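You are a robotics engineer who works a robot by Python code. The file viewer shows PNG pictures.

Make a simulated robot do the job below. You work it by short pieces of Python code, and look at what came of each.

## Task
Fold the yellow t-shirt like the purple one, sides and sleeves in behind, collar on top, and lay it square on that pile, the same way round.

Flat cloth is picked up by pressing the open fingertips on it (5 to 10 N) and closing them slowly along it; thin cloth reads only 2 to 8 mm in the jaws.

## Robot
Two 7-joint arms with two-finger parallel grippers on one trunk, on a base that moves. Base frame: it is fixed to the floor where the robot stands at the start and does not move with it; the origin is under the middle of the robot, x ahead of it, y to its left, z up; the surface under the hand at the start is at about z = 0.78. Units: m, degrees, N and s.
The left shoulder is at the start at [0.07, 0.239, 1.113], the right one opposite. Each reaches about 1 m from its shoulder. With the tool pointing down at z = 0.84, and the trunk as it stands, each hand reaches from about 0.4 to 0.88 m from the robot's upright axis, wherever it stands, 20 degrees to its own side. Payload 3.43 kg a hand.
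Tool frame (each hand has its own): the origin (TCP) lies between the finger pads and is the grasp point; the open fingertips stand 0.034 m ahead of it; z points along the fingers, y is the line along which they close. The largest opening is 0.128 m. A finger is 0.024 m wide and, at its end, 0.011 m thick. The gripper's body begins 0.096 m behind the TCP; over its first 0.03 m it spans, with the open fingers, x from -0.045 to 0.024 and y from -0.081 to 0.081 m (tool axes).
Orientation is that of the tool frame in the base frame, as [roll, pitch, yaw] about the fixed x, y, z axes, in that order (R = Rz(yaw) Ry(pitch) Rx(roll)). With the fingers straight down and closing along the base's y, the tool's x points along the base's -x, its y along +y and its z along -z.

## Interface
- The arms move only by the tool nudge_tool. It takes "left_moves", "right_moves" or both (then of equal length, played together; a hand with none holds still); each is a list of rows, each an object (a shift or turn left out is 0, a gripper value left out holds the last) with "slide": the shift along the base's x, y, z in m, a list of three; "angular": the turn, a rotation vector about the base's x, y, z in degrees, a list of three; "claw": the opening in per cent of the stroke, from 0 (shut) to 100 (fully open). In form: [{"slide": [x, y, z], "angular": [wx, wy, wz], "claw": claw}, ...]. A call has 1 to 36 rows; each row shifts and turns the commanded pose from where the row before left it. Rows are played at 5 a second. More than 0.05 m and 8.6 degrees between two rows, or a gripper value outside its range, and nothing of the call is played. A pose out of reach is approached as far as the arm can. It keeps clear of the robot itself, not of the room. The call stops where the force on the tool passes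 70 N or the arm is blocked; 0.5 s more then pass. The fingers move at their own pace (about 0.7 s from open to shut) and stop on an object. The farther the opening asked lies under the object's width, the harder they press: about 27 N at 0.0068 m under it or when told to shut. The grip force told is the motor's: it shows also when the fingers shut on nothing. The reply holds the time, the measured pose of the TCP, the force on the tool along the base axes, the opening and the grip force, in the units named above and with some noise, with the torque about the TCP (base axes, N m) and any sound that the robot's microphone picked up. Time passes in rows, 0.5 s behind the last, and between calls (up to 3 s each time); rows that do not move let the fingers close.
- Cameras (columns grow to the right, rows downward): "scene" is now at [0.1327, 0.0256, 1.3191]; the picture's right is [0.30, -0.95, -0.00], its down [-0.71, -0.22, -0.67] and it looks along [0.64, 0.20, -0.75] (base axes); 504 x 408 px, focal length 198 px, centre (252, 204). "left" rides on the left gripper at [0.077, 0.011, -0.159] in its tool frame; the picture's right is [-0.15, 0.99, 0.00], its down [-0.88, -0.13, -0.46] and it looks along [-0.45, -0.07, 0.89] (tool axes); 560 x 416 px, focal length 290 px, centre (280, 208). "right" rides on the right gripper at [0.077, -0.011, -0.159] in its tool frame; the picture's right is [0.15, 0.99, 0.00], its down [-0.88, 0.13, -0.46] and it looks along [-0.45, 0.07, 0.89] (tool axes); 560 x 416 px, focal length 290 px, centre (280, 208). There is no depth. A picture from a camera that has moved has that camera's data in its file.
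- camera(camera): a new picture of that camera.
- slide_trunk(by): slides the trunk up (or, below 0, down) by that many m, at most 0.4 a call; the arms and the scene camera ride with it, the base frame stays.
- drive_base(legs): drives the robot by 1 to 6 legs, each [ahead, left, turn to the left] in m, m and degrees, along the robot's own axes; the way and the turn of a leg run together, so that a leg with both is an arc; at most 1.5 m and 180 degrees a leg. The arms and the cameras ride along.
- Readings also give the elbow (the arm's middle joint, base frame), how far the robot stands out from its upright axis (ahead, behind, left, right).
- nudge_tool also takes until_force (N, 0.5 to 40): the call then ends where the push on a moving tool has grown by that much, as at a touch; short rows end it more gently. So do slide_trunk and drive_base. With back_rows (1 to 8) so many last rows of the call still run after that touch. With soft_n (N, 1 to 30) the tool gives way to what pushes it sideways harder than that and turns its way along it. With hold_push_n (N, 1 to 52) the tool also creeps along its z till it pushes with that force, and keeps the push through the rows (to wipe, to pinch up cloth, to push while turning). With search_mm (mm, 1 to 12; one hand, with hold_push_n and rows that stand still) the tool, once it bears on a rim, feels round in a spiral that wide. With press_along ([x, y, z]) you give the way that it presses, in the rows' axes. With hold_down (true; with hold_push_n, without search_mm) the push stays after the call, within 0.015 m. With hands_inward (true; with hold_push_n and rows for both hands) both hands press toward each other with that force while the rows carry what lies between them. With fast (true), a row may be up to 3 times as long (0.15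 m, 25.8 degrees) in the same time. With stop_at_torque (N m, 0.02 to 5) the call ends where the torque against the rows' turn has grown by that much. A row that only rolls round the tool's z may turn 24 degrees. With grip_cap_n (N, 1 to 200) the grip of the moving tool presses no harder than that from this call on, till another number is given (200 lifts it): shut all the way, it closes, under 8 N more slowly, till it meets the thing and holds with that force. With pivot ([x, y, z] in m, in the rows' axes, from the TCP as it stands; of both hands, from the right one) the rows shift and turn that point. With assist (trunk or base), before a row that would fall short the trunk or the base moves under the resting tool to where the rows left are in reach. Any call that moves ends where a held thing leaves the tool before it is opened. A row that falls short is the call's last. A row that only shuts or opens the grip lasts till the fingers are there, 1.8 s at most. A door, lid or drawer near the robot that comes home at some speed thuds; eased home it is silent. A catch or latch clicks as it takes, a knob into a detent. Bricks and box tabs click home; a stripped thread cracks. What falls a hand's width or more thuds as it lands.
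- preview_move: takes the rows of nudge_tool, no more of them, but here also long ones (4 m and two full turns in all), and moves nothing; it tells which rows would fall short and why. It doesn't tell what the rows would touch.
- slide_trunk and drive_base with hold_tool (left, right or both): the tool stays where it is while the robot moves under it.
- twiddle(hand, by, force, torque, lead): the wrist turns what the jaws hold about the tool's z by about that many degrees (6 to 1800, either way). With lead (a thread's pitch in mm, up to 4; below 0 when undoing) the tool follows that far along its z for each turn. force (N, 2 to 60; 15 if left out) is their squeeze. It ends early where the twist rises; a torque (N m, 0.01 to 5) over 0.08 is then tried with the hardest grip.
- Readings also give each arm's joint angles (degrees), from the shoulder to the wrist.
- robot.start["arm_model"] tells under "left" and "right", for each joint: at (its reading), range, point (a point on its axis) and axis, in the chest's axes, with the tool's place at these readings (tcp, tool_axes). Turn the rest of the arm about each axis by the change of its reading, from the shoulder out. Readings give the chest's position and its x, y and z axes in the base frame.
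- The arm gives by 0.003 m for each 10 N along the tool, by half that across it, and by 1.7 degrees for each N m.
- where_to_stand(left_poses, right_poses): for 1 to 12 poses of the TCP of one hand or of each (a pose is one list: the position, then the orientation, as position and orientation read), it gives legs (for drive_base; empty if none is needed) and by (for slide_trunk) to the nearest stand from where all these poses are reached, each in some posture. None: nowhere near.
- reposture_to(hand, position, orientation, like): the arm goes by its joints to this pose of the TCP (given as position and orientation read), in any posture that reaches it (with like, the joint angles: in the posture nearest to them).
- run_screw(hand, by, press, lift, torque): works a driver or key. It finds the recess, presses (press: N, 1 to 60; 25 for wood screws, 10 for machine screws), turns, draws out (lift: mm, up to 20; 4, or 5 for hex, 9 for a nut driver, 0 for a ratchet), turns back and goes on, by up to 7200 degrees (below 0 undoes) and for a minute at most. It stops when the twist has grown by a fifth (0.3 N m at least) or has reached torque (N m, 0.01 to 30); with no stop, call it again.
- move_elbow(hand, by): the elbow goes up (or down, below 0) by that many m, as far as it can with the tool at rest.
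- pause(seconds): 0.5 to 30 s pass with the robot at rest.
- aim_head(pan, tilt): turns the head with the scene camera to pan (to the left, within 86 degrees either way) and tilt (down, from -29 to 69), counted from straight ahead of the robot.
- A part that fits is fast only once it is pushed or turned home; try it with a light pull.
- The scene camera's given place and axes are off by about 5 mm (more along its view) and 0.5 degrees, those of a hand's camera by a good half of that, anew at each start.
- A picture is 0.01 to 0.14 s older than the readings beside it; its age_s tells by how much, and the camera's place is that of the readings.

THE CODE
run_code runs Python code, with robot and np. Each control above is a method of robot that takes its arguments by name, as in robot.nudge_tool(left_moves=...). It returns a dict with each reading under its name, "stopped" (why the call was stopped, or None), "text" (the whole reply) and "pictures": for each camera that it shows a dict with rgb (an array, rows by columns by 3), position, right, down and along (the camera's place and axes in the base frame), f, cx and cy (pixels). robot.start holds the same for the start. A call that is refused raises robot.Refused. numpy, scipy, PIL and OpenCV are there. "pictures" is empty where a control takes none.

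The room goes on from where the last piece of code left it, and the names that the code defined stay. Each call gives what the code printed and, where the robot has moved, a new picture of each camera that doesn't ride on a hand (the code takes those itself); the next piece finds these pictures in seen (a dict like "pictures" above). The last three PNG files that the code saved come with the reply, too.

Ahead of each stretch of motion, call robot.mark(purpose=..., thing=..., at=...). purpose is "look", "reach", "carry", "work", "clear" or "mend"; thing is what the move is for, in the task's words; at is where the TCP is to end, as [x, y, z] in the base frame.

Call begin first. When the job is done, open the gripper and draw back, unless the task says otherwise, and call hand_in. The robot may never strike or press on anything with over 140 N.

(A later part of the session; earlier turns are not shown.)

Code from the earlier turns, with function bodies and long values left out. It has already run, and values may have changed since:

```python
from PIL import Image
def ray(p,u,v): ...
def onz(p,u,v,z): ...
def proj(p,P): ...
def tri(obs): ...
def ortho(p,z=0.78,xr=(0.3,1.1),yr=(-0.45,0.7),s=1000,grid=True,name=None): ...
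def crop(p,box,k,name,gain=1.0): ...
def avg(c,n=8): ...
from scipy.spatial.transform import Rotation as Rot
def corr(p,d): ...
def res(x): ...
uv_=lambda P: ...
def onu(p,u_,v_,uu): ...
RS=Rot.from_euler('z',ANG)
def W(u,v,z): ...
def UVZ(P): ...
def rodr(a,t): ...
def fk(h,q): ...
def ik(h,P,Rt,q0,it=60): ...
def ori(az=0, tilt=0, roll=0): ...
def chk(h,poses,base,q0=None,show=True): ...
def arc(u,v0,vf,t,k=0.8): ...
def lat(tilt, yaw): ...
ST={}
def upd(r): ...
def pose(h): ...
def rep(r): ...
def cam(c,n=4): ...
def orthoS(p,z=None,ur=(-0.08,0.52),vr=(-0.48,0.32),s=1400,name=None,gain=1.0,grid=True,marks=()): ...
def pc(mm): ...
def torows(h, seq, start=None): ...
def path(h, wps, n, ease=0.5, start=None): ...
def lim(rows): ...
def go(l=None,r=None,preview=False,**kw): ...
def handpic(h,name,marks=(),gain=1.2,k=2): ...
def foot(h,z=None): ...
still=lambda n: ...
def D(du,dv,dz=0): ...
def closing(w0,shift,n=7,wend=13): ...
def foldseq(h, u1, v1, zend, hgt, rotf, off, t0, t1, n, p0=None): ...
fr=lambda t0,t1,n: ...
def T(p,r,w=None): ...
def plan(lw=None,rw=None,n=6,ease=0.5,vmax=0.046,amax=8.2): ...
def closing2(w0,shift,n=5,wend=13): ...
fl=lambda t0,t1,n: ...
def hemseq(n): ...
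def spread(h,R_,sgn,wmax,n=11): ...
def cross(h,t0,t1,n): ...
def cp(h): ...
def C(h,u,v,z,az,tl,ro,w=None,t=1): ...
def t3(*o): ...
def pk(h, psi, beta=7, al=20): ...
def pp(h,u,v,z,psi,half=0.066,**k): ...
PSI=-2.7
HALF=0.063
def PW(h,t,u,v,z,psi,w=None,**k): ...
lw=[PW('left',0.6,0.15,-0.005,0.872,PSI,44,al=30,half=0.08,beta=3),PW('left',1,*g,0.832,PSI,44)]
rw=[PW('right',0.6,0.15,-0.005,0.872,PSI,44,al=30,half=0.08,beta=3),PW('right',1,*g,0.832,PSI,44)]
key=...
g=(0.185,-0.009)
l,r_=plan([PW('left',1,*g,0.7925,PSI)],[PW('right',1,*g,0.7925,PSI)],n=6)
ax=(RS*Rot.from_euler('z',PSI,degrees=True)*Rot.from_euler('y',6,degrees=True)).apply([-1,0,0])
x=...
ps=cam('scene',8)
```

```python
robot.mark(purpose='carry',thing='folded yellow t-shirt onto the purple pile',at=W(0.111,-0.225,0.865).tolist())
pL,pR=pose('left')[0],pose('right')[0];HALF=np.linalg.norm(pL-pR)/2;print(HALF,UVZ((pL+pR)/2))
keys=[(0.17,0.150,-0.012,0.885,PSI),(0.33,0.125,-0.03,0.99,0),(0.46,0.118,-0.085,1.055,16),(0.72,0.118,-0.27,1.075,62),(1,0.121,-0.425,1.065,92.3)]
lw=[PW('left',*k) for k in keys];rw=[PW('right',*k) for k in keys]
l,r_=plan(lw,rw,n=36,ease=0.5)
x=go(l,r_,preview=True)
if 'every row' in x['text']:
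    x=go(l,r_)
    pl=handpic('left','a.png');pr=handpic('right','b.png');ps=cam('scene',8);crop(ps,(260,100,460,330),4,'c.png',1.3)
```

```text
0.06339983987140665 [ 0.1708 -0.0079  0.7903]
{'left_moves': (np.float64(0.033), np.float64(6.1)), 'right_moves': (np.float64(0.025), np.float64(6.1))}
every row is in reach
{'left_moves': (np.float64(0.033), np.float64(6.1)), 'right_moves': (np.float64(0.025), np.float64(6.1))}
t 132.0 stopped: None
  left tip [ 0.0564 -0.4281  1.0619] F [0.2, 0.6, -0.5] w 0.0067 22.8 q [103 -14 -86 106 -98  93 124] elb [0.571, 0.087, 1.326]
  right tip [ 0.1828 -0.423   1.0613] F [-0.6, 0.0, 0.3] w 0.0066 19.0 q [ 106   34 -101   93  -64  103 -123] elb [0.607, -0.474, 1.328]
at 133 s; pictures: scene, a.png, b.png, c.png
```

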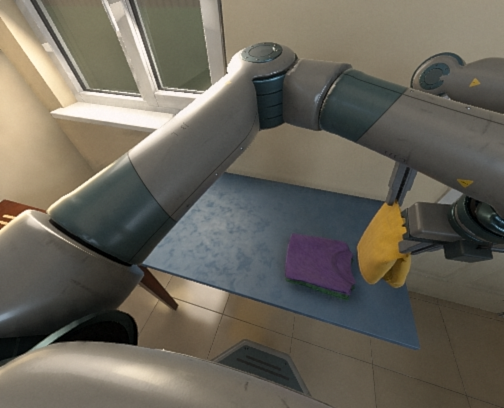

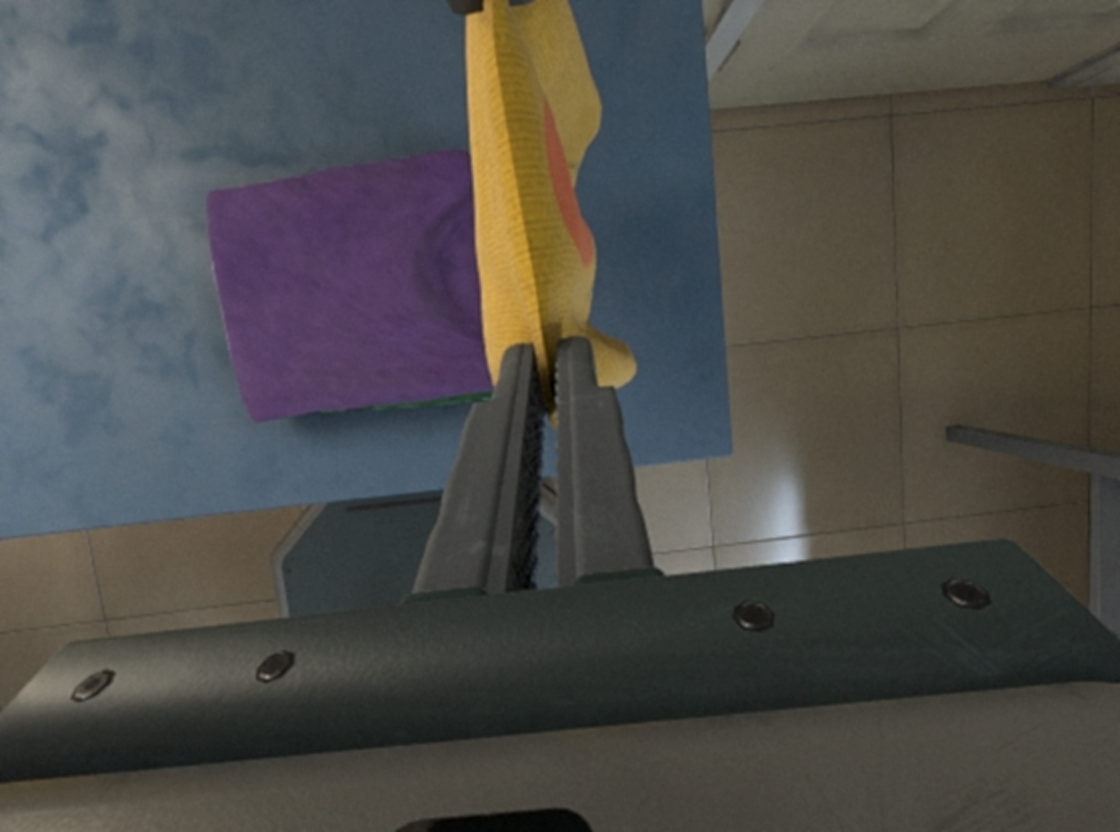

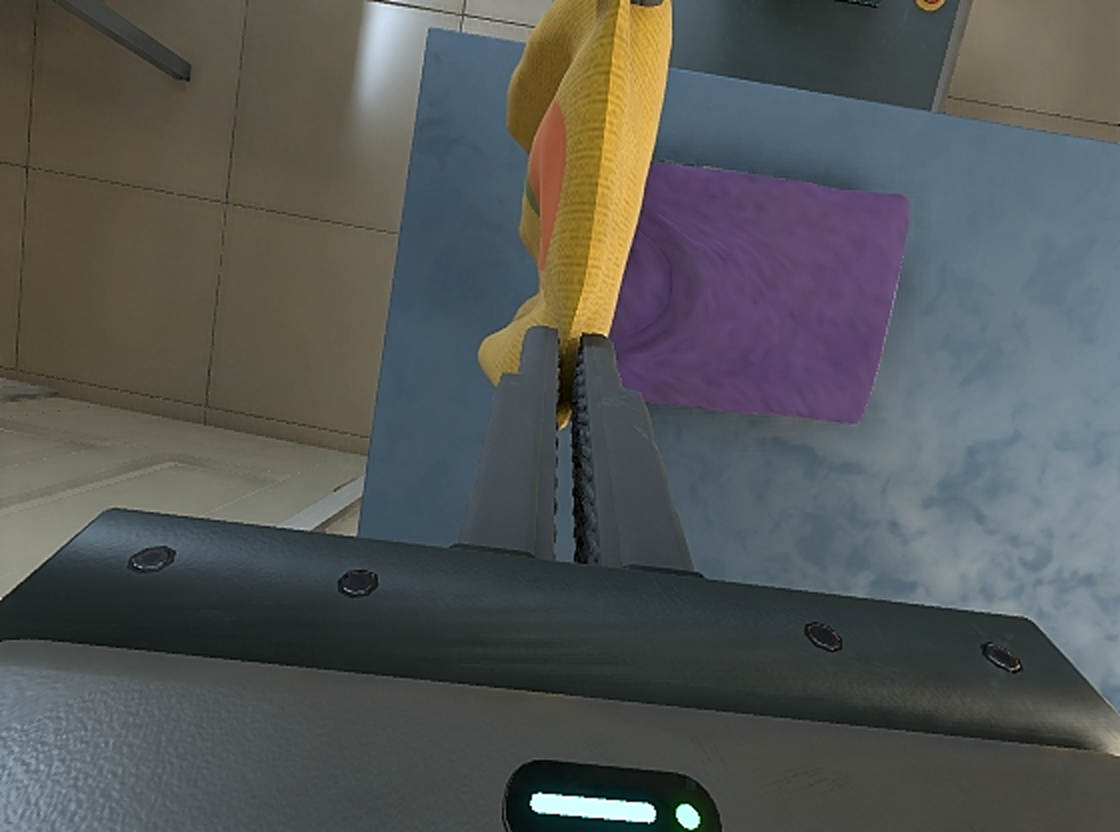

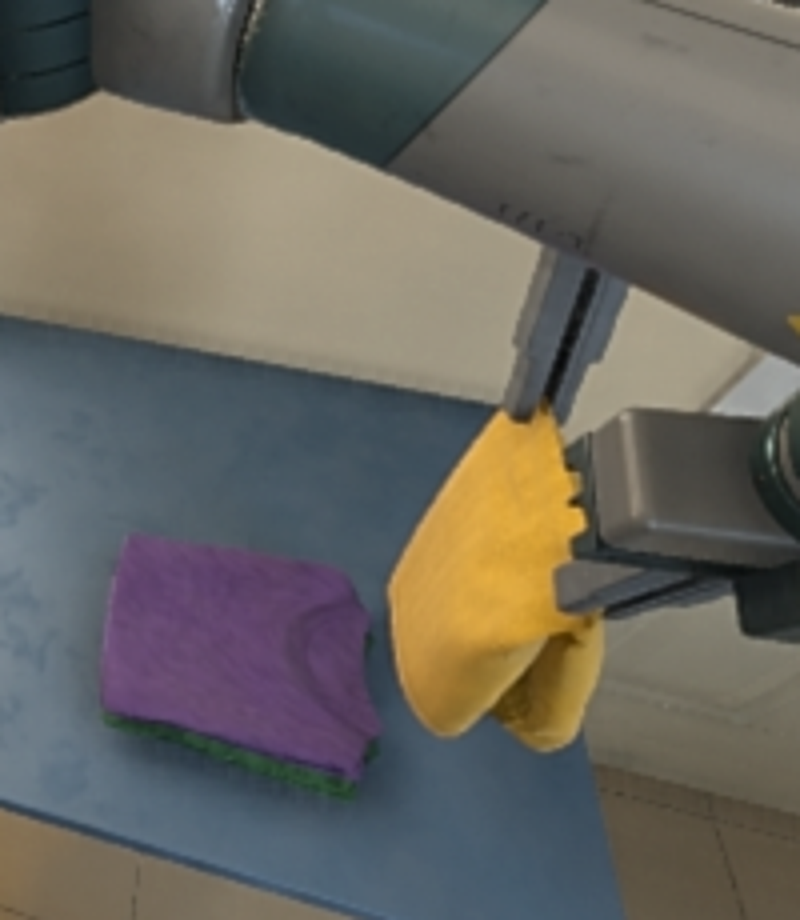

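```python
for nm,a in[('hem far',(390,590)),('hem mid',(400,680)),('hem near',(445,737)),('sh near',(550,750)),('sh out',(603,660)),('notch',(493,715))]:
    print(nm,[UVZ(onz(ps,260+a[0]/4,100+a[1]/4,z)).round(3).tolist() for z in(0.87,0.89,0.92)])
print('bulge near',t3((pl,635/2,365/2),(pr,508/2,105/2)),'bulge far',t3((pl,602/2,118/2),(pr,478/2,352/2)))
print('pile NL',t3((pl,254/2,420/2),(pr,908/2,196/2),(ps,260+104/4,100+708/4)),'pile FL',t3((pl,208/2,191/2),(pr,860/2,423/2),(ps,260+128/4,100+536/4)))
a=orthoS(pl,ur=(-0.04,0.28),vr=(-0.52,-0.16),s=1550,gain=1.5,z=0.82);b=orthoS(pr,ur=(-0.04,0.28),vr=(-0.52,-0.16),s=1550,gain=1.3,z=0.82)
Image.fromarray(np.hstack([a,b])).save('a.png')
crop(ps,(335,190,425,300),9,'b.png',1.6)
```

```text
hem far [[0.167, -0.41, 0.87], [0.153, -0.401, 0.89], [0.132, -0.389, 0.92]]
hem mid [[0.09, -0.412, 0.87], [0.079, -0.404, 0.89], [0.062, -0.392, 0.92]]
hem near [[0.055, -0.44, 0.87], [0.045, -0.431, 0.89], [0.03, -0.417, 0.92]]
sh near [[0.066, -0.509, 0.87], [0.055, -0.497, 0.89], [0.04, -0.48, 0.92]]
sh out [[0.149, -0.559, 0.87], [0.136, -0.546, 0.89], [0.116, -0.526, 0.92]]
notch [[0.081, -0.474, 0.87], [0.07, -0.464, 0.89], [0.054, -0.448, 0.92]]
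bulge near (array([ 0.0478, -0.4843,  0.9137]), [[1.9, -0.3], [2.0, 0.3]]) bulge far (array([ 0.1917, -0.4776,  0.9175]), [[2.3, -0.6], [2.3, 0.2]])
pile NL (array([ 0.0308, -0.2076,  0.8205]), [[1.0, 1.1], [0.2, 0.6], [-0.1, -0.4]]) pile FL (array([ 0.1983, -0.2011,  0.8183]), [[0.8, 1.9], [-0.5, 0.5], [-0.1, -0.6]])
at 133 s; pictures: a.png, b.png
```

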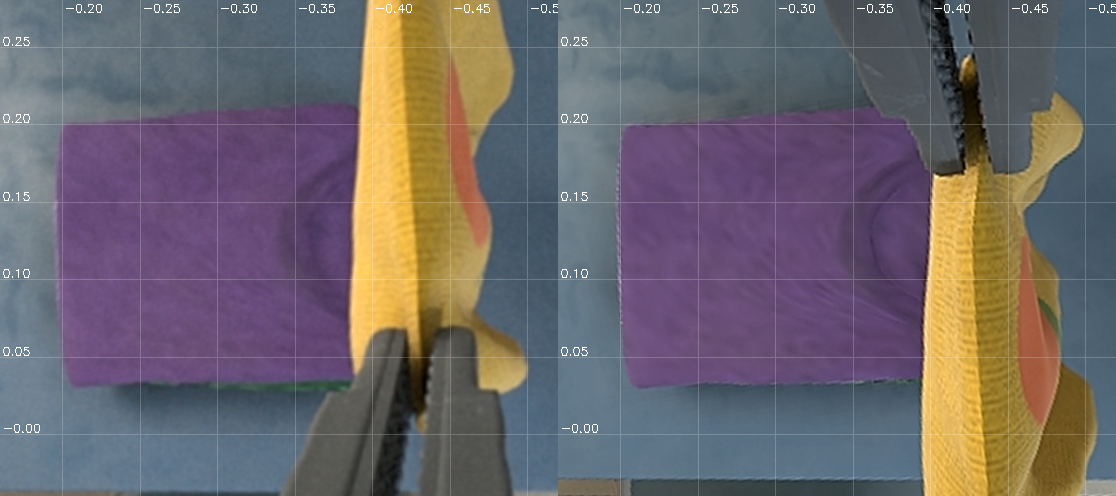

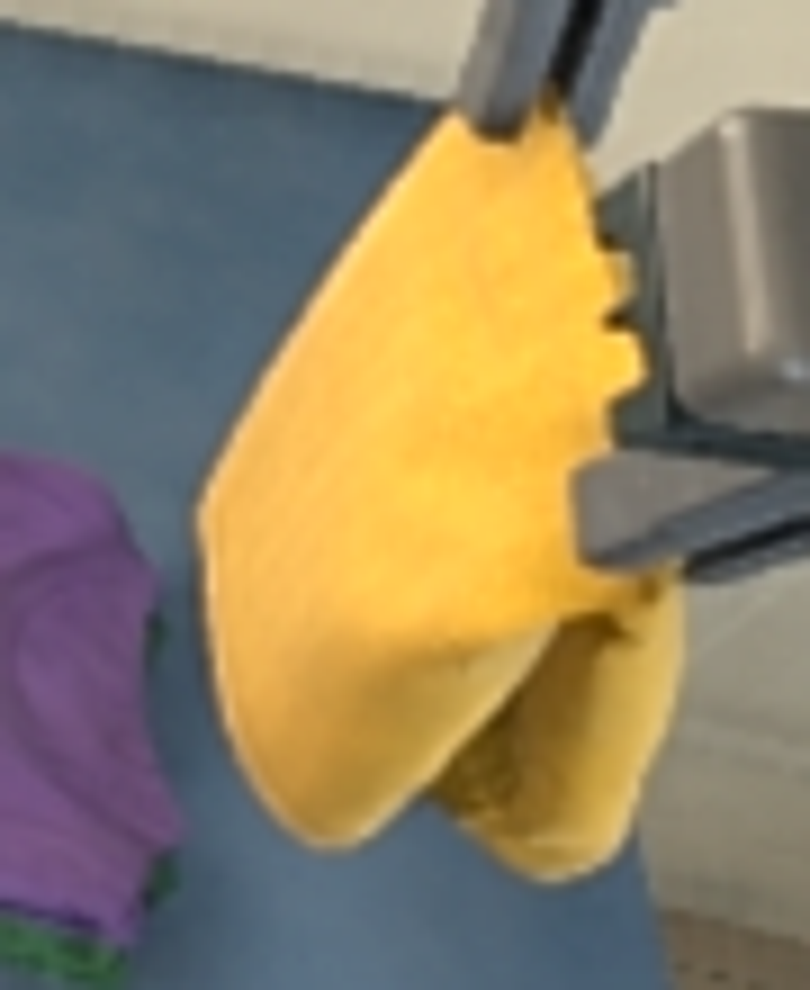

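```python
uc=lambda v:0.1145+(-0.2-v)*0.04
def LAY(h,t,v,z,beta,w=None,du=0,psi=92.3): return PW(h,t,uc(v)+du,v,z,psi,w,beta=beta)
k1=[(0.25,-0.424,1.008,8),(0.5,-0.376,0.994,14),(0.78,-0.318,0.966,23),(1,-0.277,0.929,31)]
k2=[(0.5,-0.244,0.880,40),(1,-0.222,0.850,45)]
x=go([LAY('left',*k)[1:] for k in k1+k2],[LAY('right',*k)[1:] for k in k1+k2],preview=True)
if 'every row' in x['text']:
    l,r_=plan([LAY('left',*k) for k in k1],[LAY('right',*k) for k in k1],n=18,ease=0.4)
    x=go(l,r_)
    pl=handpic('left','a.png');pr=handpic('right','b.png');ps=cam('scene',8);crop(ps,(260,170,420,330),6,'c.png',1.4)
```

```text
{'left_moves': (np.float64(0.069), np.float64(9.0)), 'right_moves': (np.float64(0.069), np.float64(9.0))}
every row is in reach
{'left_moves': (np.float64(0.017), np.float64(2.1)), 'right_moves': (np.float64(0.017), np.float64(2.1))}
t 137.9 stopped: None
  left tip [ 0.0545 -0.2796  0.9287] F [-0.6, -0.2, -0.1] w 0.0066 21.7 q [  82   18 -101  142 -140   78  137] elb [0.555, 0.322, 1.172]
  right tip [ 0.1815 -0.2738  0.9292] F [-1.0, -0.9, 0.7] w 0.0066 18.9 q [  97    2 -115   78  -69  102 -106] elb [0.643, -0.237, 1.273]
at 138 s; pictures: scene, a.png, b.png, c.png
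```

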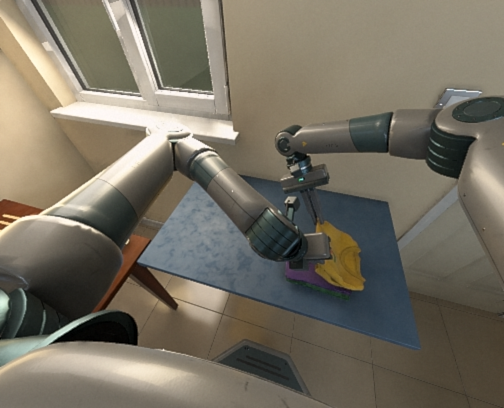

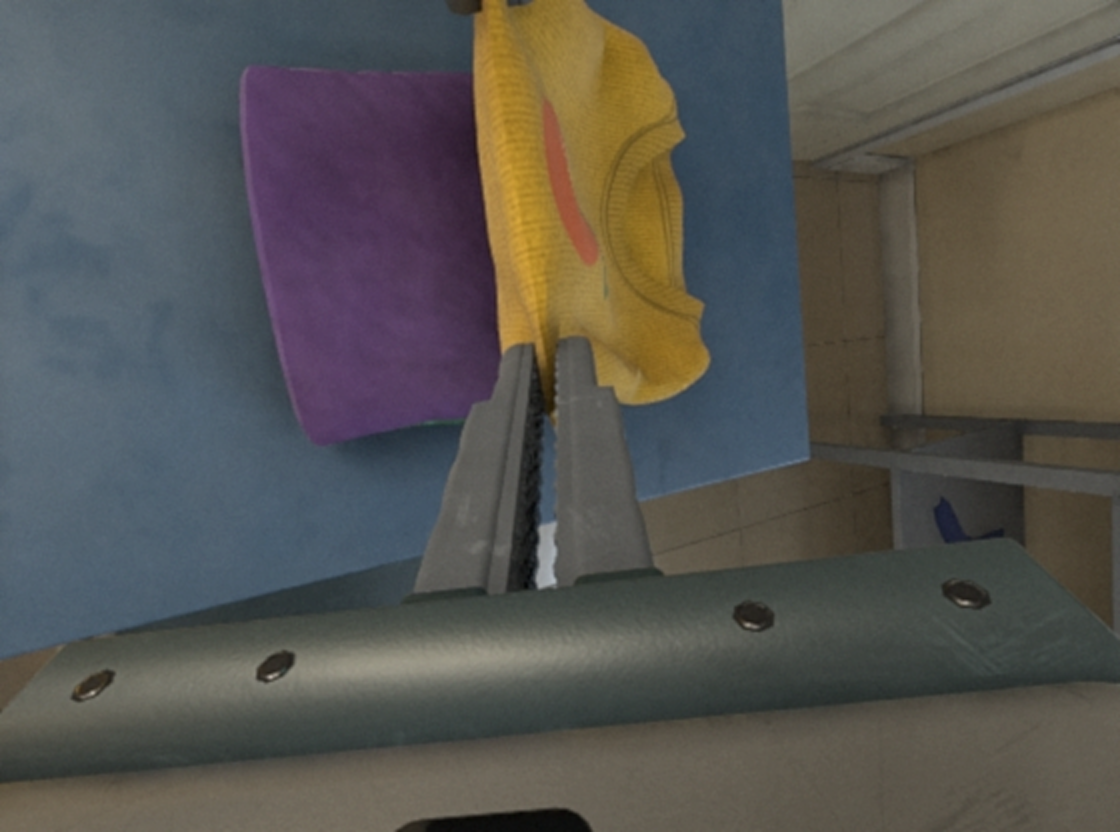

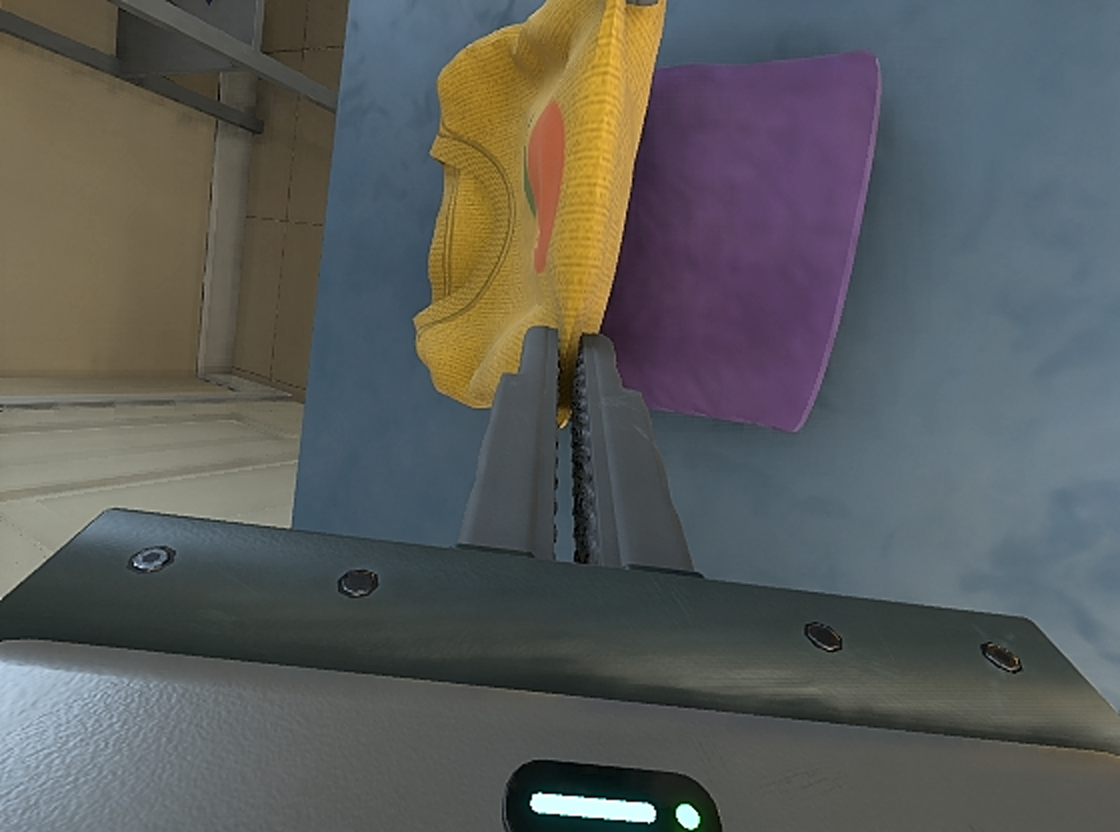

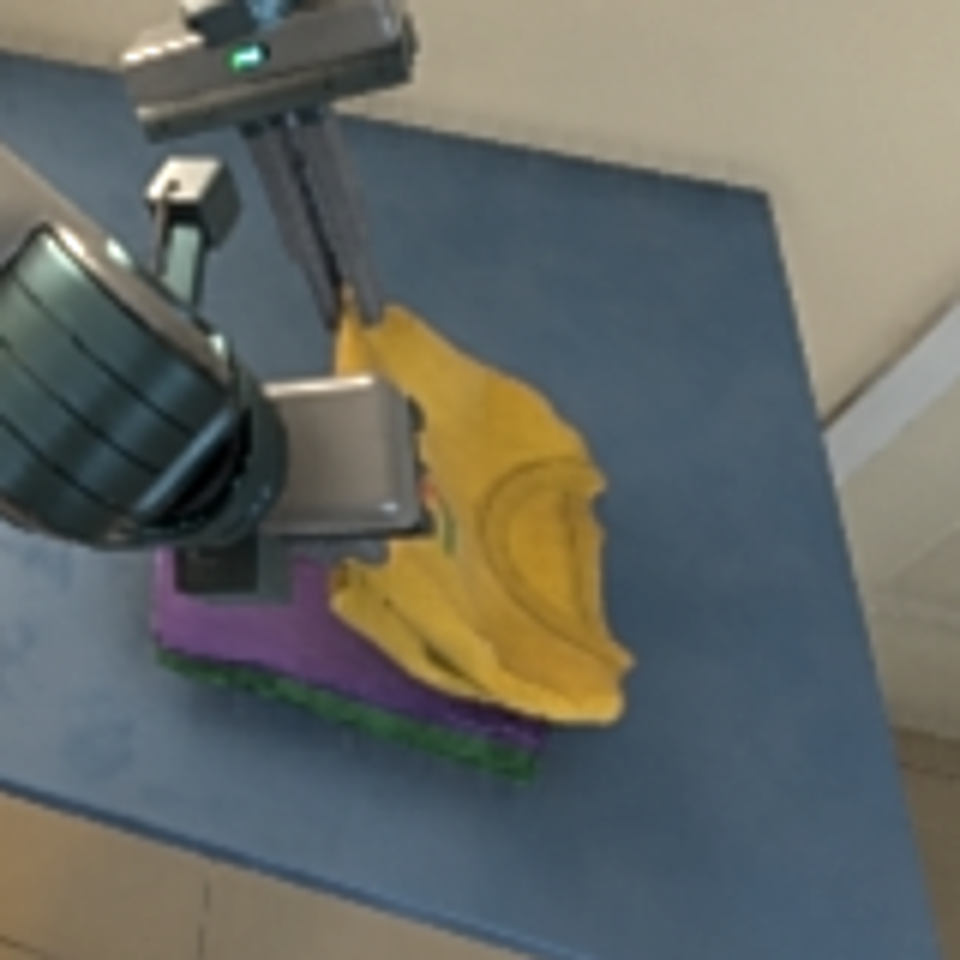

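```python
print('tip near',t3((pl,703/2,304/2),(pr,430/2,152/2),(ps,260+635/6,170+662/6)))
print('tip far',t3((pl,686/2,137/2),(pr,414/2,319/2),(ps,260+606/6,170+488/6)))
print('sh near',t3((pl,708/2,362/2),(pr,439/2,75/2),(ps,260+622/6,170+715/6)))
print('neck',t3((pl,602/2,215/2),(pr,516/2,212/2),(ps,260+478/6,170+520/6)))
print('pile NL',t3((pl,316/2,444/2),(pr,876/2,54/2)),'pile FL',t3((pl,243/2,68/2),(pr,798/2,431/2)))
a=orthoS(pl,ur=(-0.04,0.28),vr=(-0.52,-0.16),s=1550,gain=1.5,z=0.835);b=orthoS(pr,ur=(-0.04,0.28),vr=(-0.52,-0.16),s=1550,gain=1.3,z=0.835)
Image.fromarray(np.hstack([a,b])).save('a.png')
```

```text
tip near (array([ 0.082 , -0.4393,  0.8296]), [[2.3, -0.0], [0.3, 1.2], [-0.8, 0.3]])
tip far (array([ 0.182 , -0.4332,  0.8307]), [[1.1, -0.2], [0.3, 0.4], [-0.2, 0.1]])
sh near (array([ 0.0456, -0.4248,  0.8457]), [[2.2, 0.6], [0.6, 1.5], [-0.6, 0.1]])
neck (array([ 0.122 , -0.3499,  0.8629]), [[3.7, 4.0], [-1.9, 3.7], [-1.7, -0.3]])
pile NL (array([ 0.0296, -0.2058,  0.8149]), [[1.1, -0.2], [1.2, -0.1]]) pile FL (array([ 0.1987, -0.1994,  0.8158]), [[2.2, -0.0], [1.9, 0.3]])
at 138 s; pictures: a.png
```

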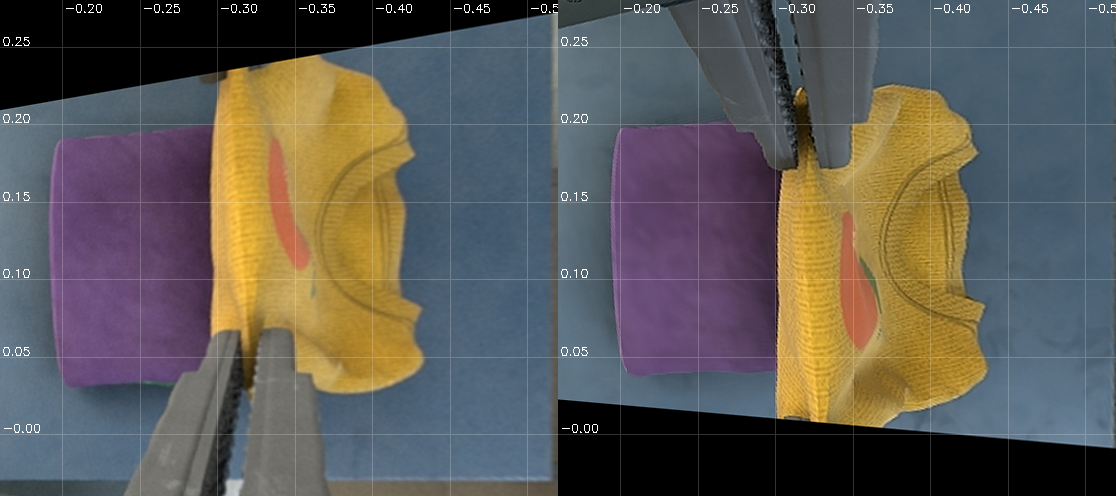

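```python
k2=[(0.5,-0.243,0.884,39),(1,-0.221,0.848,45)]
l,r_=plan([LAY('left',*k,du=-0.001) for k in k2],[LAY('right',*k,du=-0.001) for k in k2],n=10,ease=0.5)
x=go(l,r_)
pl=handpic('left','a.png');pr=handpic('right','b.png');ps=cam('scene',8);crop(ps,(260,170,420,330),6,'c.png',1.4)
```

```text
{'left_moves': (np.float64(0.014), np.float64(2.1)), 'right_moves': (np.float64(0.014), np.float64(2.0))}
t 141.4 stopped: None
  left tip [ 0.0505 -0.2232  0.8489] F [-1.6, -0.3, 0.2] w 0.0064 21.3 q [  54   40  -95  141 -165   58  121] elb [0.408, 0.451, 1.028]
  right tip [ 0.1778 -0.2188  0.848 ] F [-0.3, -1.0, 1.3] w 0.0066 18.2 q [  85  -16 -124   52  -73  110 -109] elb [0.6, -0.112, 1.18]
at 141 s; pictures: scene, a.png, b.png, c.png
```

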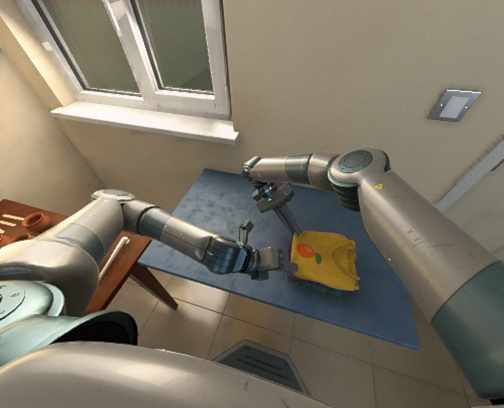

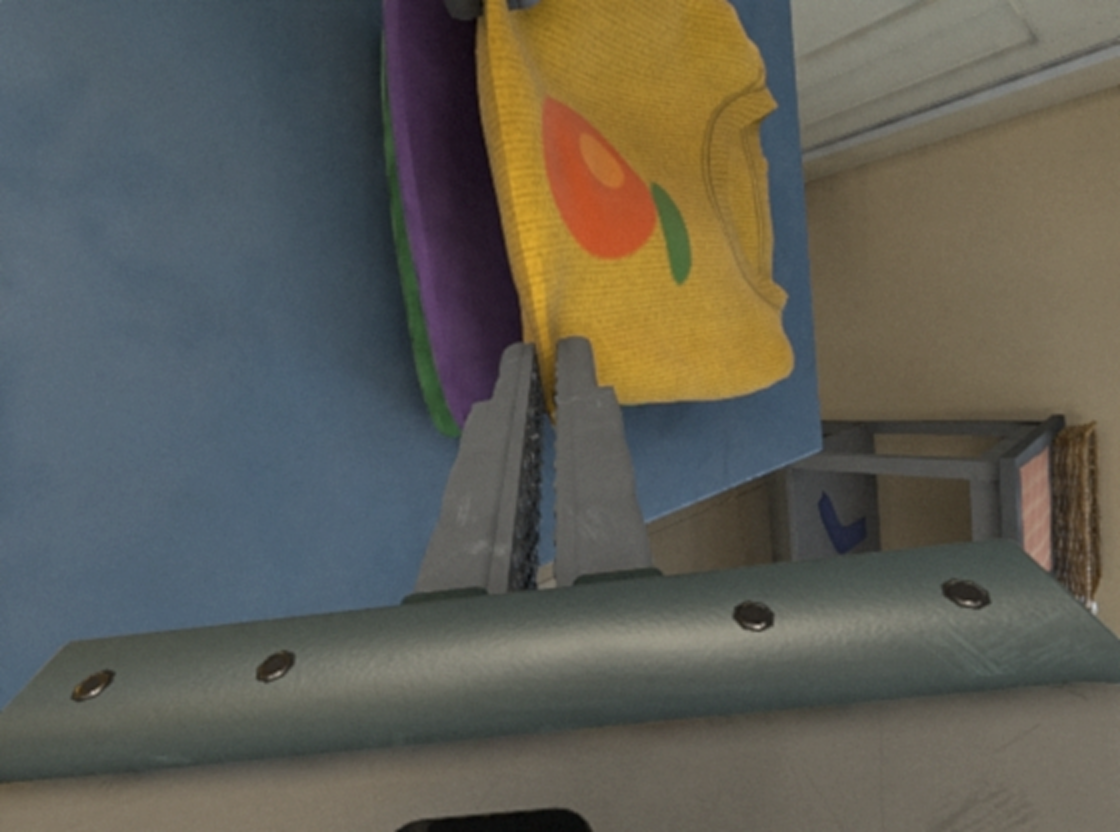

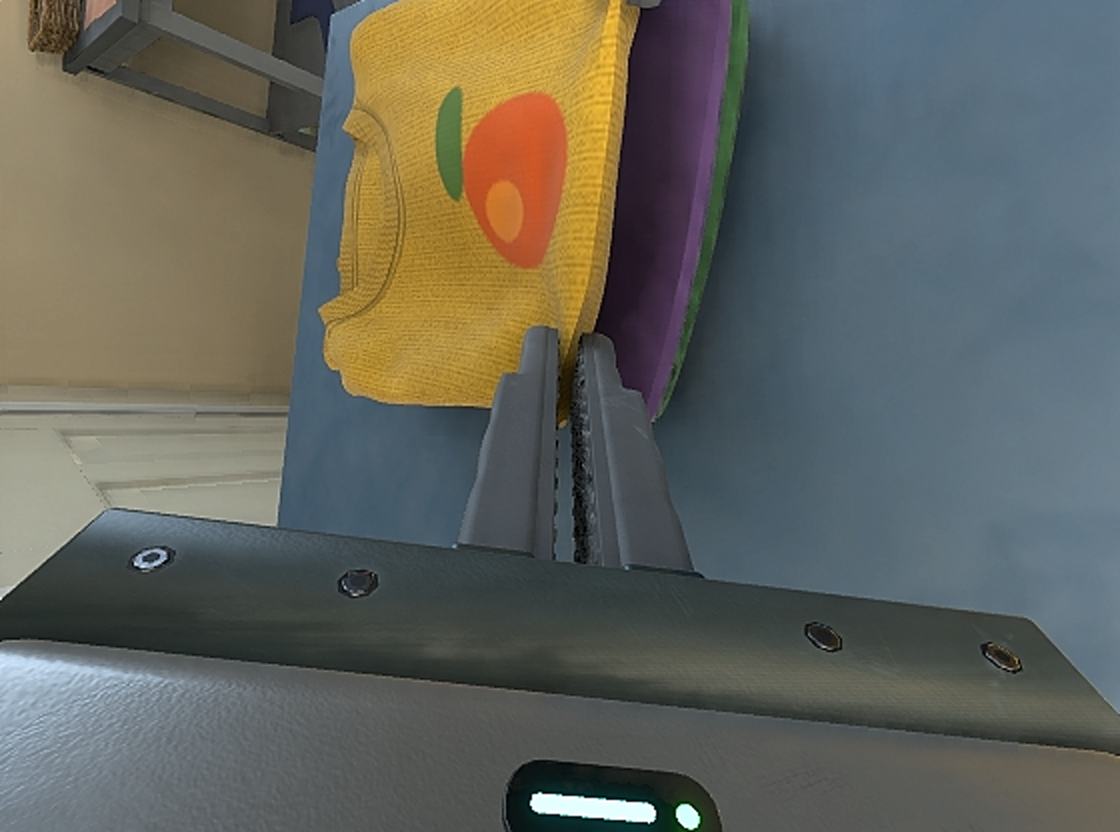

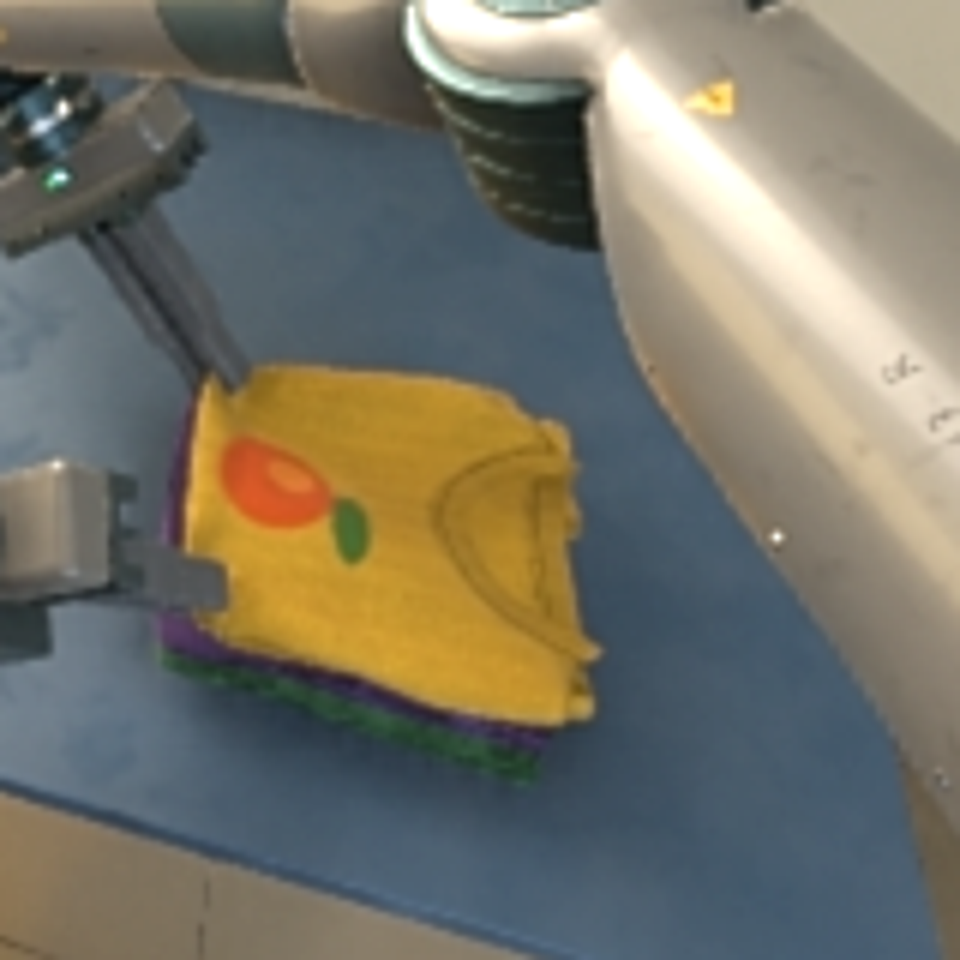

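```python
print('tip near',t3((pl,788/2,296/2),(pr,342/2,127/2),(ps,260+602/6,170+655/6)))
print('tip far',t3((pl,778/2,106/2),(pr,318/2,311/2),(ps,260+580/6,170+470/6)))
print('neck',t3((pl,703/2,165/2),(pr,405/2,212/2),(ps,260+432/6,170+520/6)))
print('leaf',t3((pl,672/2,232/2),(pr,450/2,143/2),(ps,260+351/6,170+530/6)))
print('hem near',[UVZ(onz(ps,260+595/6,170+715/6,z)).round(3) for z in(0.825,0.835)],'hem far',[UVZ(onz(ps,260+565/6,170+422/6,z)).round(3) for z in(0.825,0.835)])
print('nose',[UVZ(onz(ps,260+187/6,170+520/6,z)).round(3) for z in(0.84,0.85,0.86)],t3((pl,486/2,150/2),(pr,614/2,150/2)))
orthoS(ps,name='a.png',gain=1.4,ur=(-0.04,0.28),vr=(-0.52,-0.12),s=2400,z=0.835,marks=[(0.03,-0.206),(0.198,-0.2),(0.21,-0.391),(0.032,-0.395),(0.075,-0.414),(0.172,-0.409)])
```

```text
tip near (array([ 0.0767, -0.4208,  0.8387]), [[1.5, -0.4], [0.6, 0.9], [-0.3, 0.4]])
tip far (array([ 0.1809, -0.4142,  0.8442]), [[1.1, -0.3], [0.6, 0.5], [-0.1, 0.2]])
neck (array([ 0.1296, -0.3335,  0.8455]), [[2.6, 7.9], [0.5, 5.1], [-0.7, -1.1]])
leaf (array([ 0.1012, -0.2914,  0.8552]), [[2.3, -0.5], [0.9, 1.4], [-0.3, 0.3]])
hem near [array([ 0.052, -0.422,  0.825]), array([ 0.048, -0.418,  0.835])] hem far [array([ 0.226, -0.416,  0.825]), array([ 0.219, -0.412,  0.835])]
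nose [array([ 0.092, -0.209,  0.84 ]), array([ 0.087, -0.209,  0.85 ]), array([ 0.081, -0.208,  0.86 ])] (array([ 0.1144, -0.1909,  0.8682]), [[4.6, -0.8], [4.6, 0.4]])
at 141 s; pictures: a.png
```

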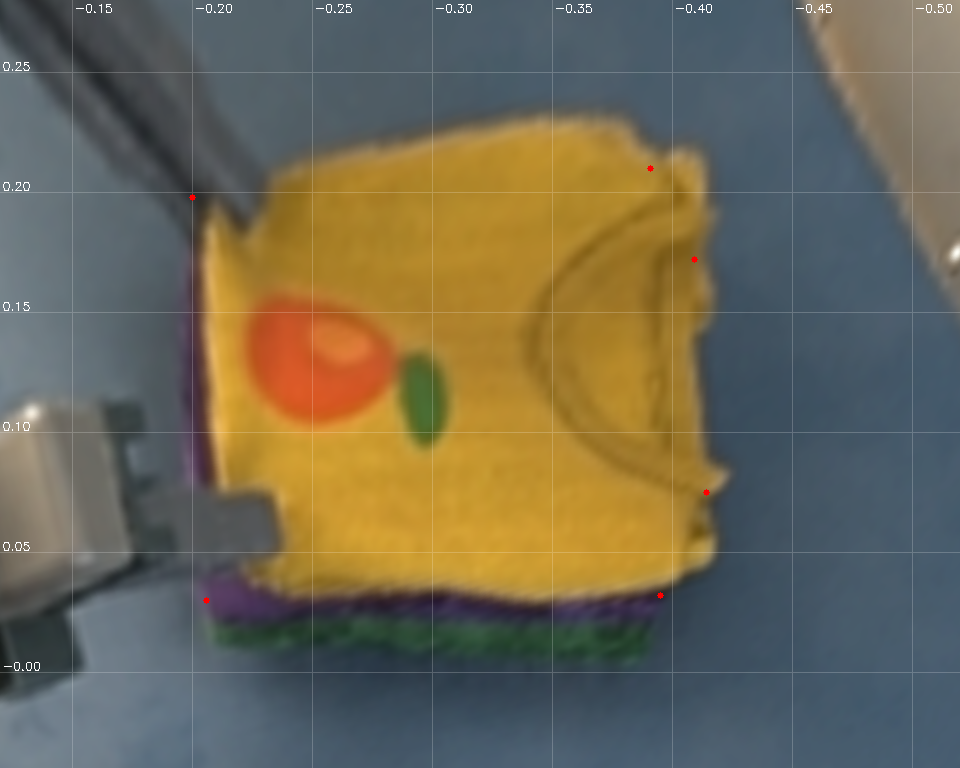

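```python
robot.mark(purpose='clear',thing='folded yellow t-shirt on the pile',at=W(0.11,-0.13,0.92).tolist())
ks=[(-0.219,0.845,45,None),(-0.217,0.842,45,None),(-0.220,0.845,45,16),(-0.224,0.849,45,30),(-0.226,0.852,45,42),(-0.223,0.854,44,46),(-0.213,0.856,42,46),(-0.198,0.860,39,46),(-0.183,0.868,35,46),(-0.170,0.881,30,48),(-0.163,0.896,25,50),(-0.160,0.908,21,52)]
def LAY2(h,v,z,b,w): return PW(h,0,0.1128,v,z,92.3,w,beta=b)[1:]
l=[LAY2('left',*k) for k in ks];r_=[LAY2('right',*k) for k in ks]
x=go(l,r_,preview=True)
if 'every row' in x['text']:
    x=go(l,r_)
    pl=handpic('left','a.png');pr=handpic('right','b.png');ps=cam('scene',8);crop(ps,(260,170,420,330),6,'c.png',1.4)
```

```text
{'left_moves': (np.float64(0.018), np.float64(5.0)), 'right_moves': (np.float64(0.018), np.float64(5.0))}
left hand would fall short: row 9, 10, 11, 12 (row 9: joint 4 at its end (1 is at the shoulder); short by 0.012 m and 3.0 degrees; the last pose is in reach with the trunk moved by 0.1 m; with assist the robot looks for a place from which the rows are in reach)
at 141 s; pictures: scene
```

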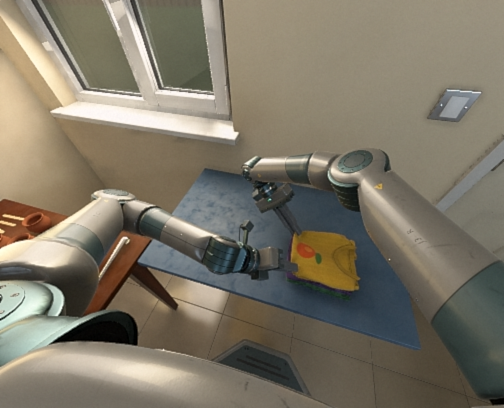

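```python
als=[20,20,20,20,20,19,17,14,11,8,6,5];dus=[0,0,0,0,0,0.002,0.006,0.014,0.024,0.036,0.046,0.052]
l=[PW('left',0,0.1128,k[0],k[1],92.3,k[3],beta=k[2],al=a)[1:] for k,a in zip(ks,als)]
r_=[PW('right',0,0.1128+d,k[0],k[1],92.3,k[3],beta=k[2])[1:] for k,d in zip(ks,dus)]
x=go(l,r_,preview=True)
if 'every row' in x['text']:
    x=go(l,r_)
    pl=handpic('left','a.png');pr=handpic('right','b.png');ps=cam('scene',8);crop(ps,(260,170,420,330),6,'c.png',1.4)
```

```text
{'left_moves': (np.float64(0.018), np.float64(5.8)), 'right_moves': (np.float64(0.022), np.float64(5.0))}
every row is in reach
{'left_moves': (np.float64(0.018), np.float64(5.8)), 'right_moves': (np.float64(0.022), np.float64(5.0))}
t 144.6 stopped: None
  left tip [ 0.0491 -0.1626  0.9081] F [-1.6, 0.4, -0.2] w 0.0521 0.0 q [  81   36  -94  139 -113   71  109] elb [0.486, 0.439, 1.173]
  right tip [ 0.2282 -0.1567  0.9085] F [0.0, -0.4, -0.2] w 0.0517 0.1 q [  91  -12 -112   50  -69  102 -120] elb [0.617, -0.141, 1.232]
at 145 s; pictures: scene, a.png, b.png, c.png
```

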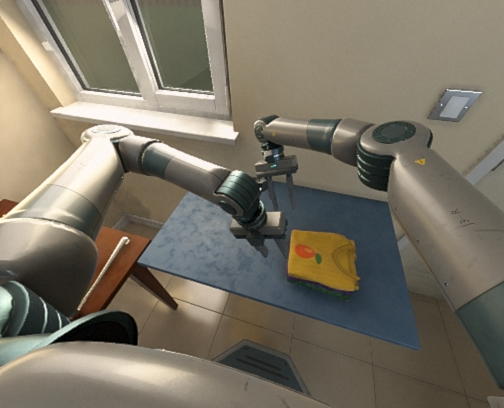

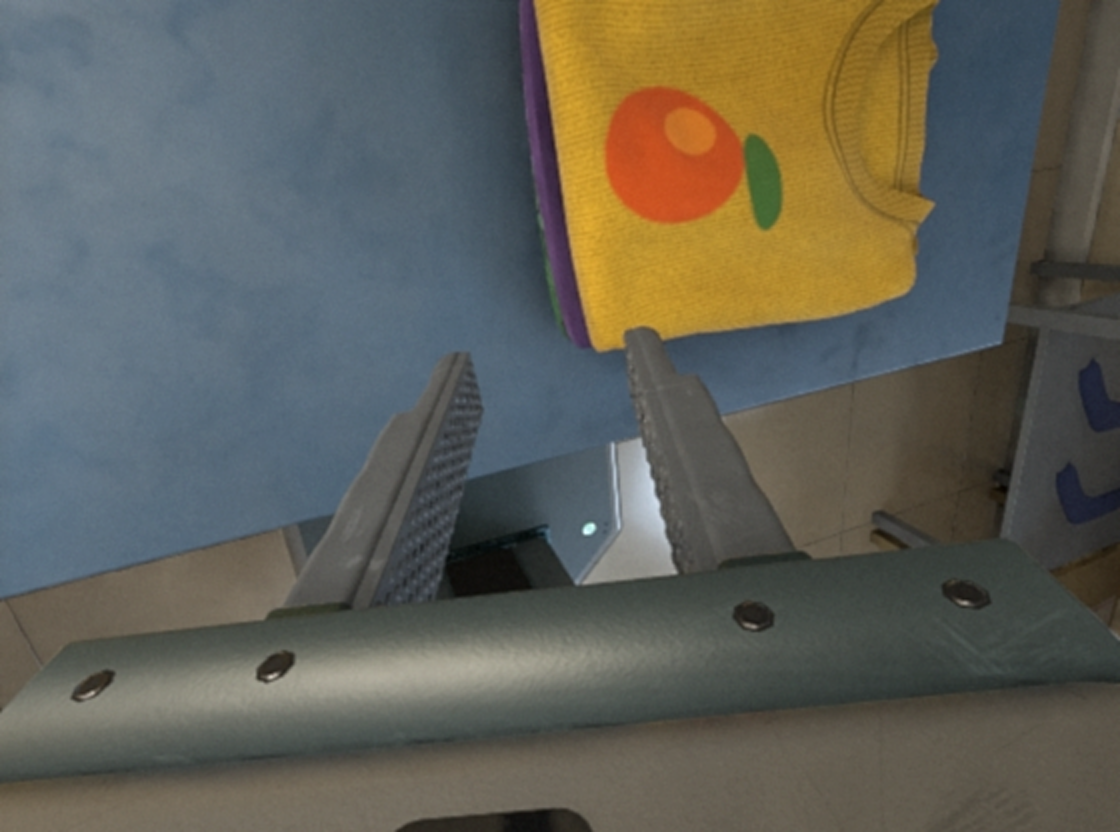

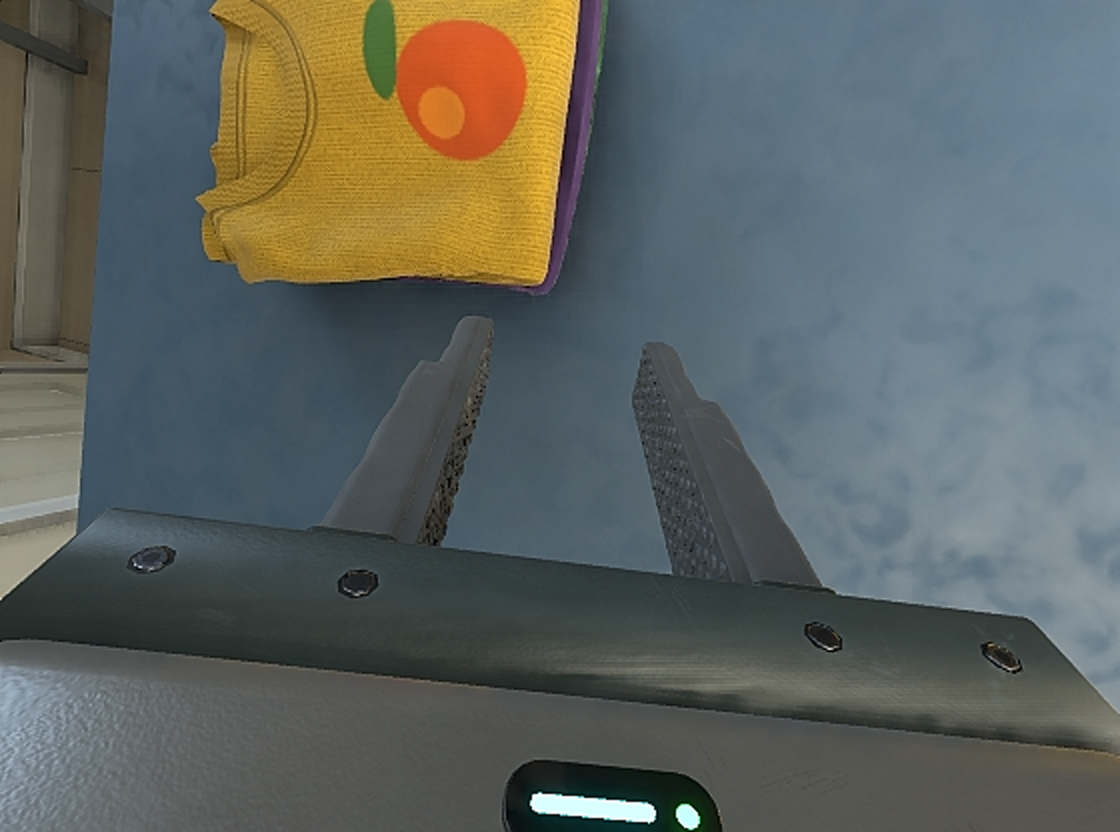

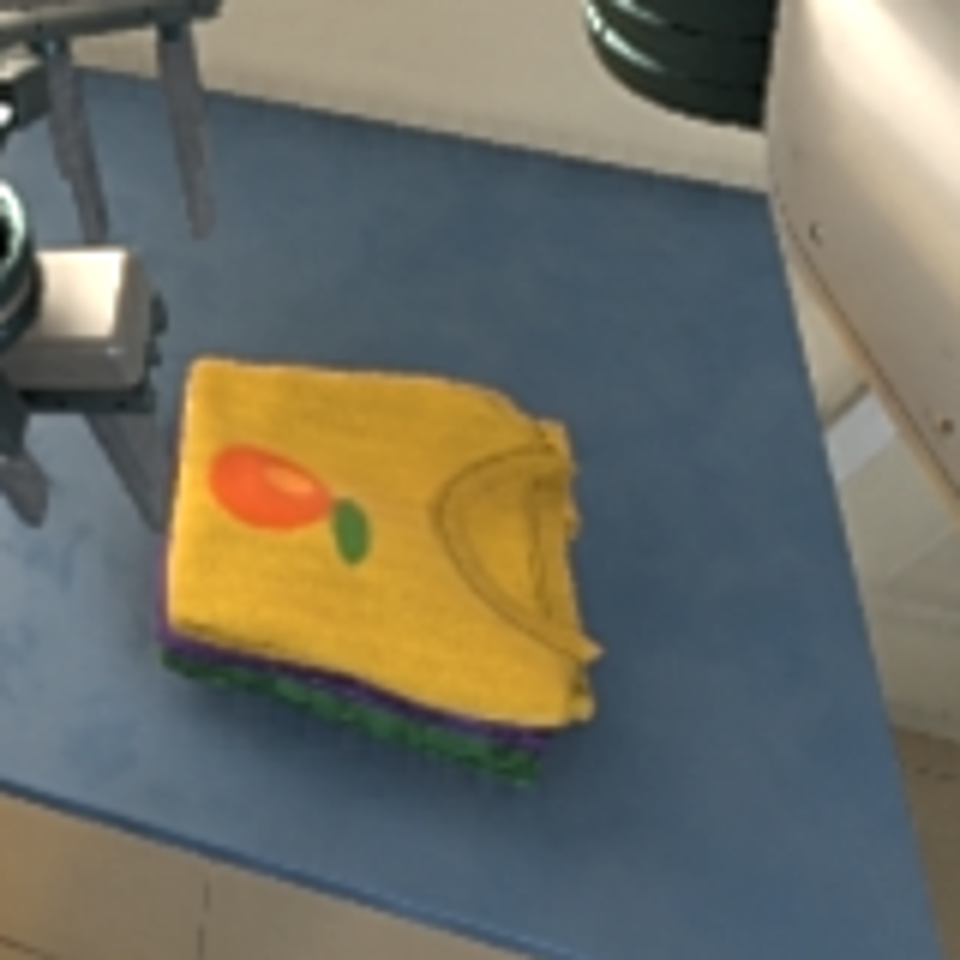

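```python
robot.mark(purpose='clear',thing='pile of t-shirts',at=W(0.17,-0.44,1.09).tolist())
lw=[(1,W(0.08,0.04,1.02),lat(0,110),128)]
rw=[(0.45,W(0.23,-0.25,1.0),ori(-60,8,60),90),(1,W(0.19,-0.44,1.06),lat(0,0),128)]
l,r_=plan(lw,rw,n=12)
x=go(l,r_,preview=True)
if 'every row' in x['text']:
    x=go(l,r_)
    pl=cam('left',6);pr=handpic('right','a.png');ps=cam('scene',8)
    PM=[(0.03,-0.206),(0.198,-0.2),(0.21,-0.391),(0.032,-0.395),(0.075,-0.414),(0.172,-0.409)]
    orthoS(pr,name='b.png',gain=1.3,ur=(-0.04,0.28),vr=(-0.50,-0.12),s=2600,z=0.838,marks=PM)
    crop(ps,(270,210,380,310),9,'c.png',1.4)
```

```text
{'left_moves': (np.float64(0.023), np.float64(7.9)), 'right_moves': (np.float64(0.036), np.float64(6.1))}
every row is in reach
{'left_moves': (np.float64(0.023), np.float64(7.9)), 'right_moves': (np.float64(0.036), np.float64(6.1))}
t 147.9 stopped: None
  left tip [0.0802 0.0391 1.0199] F [-0.4, -0.1, -0.1] w 0.128 0.1 q [102  54 -94 133 -81  90   9] elb [0.39, 0.524, 1.291]
  right tip [ 0.19   -0.4413  1.0604] F [0.1, 0.1, -0.2] w 0.1277 0.2 q [ 114   45 -106  111  -75   85 -118] elb [0.557, -0.5491, 1.353]
at 148 s; pictures: scene, a.png, b.png, c.png
```

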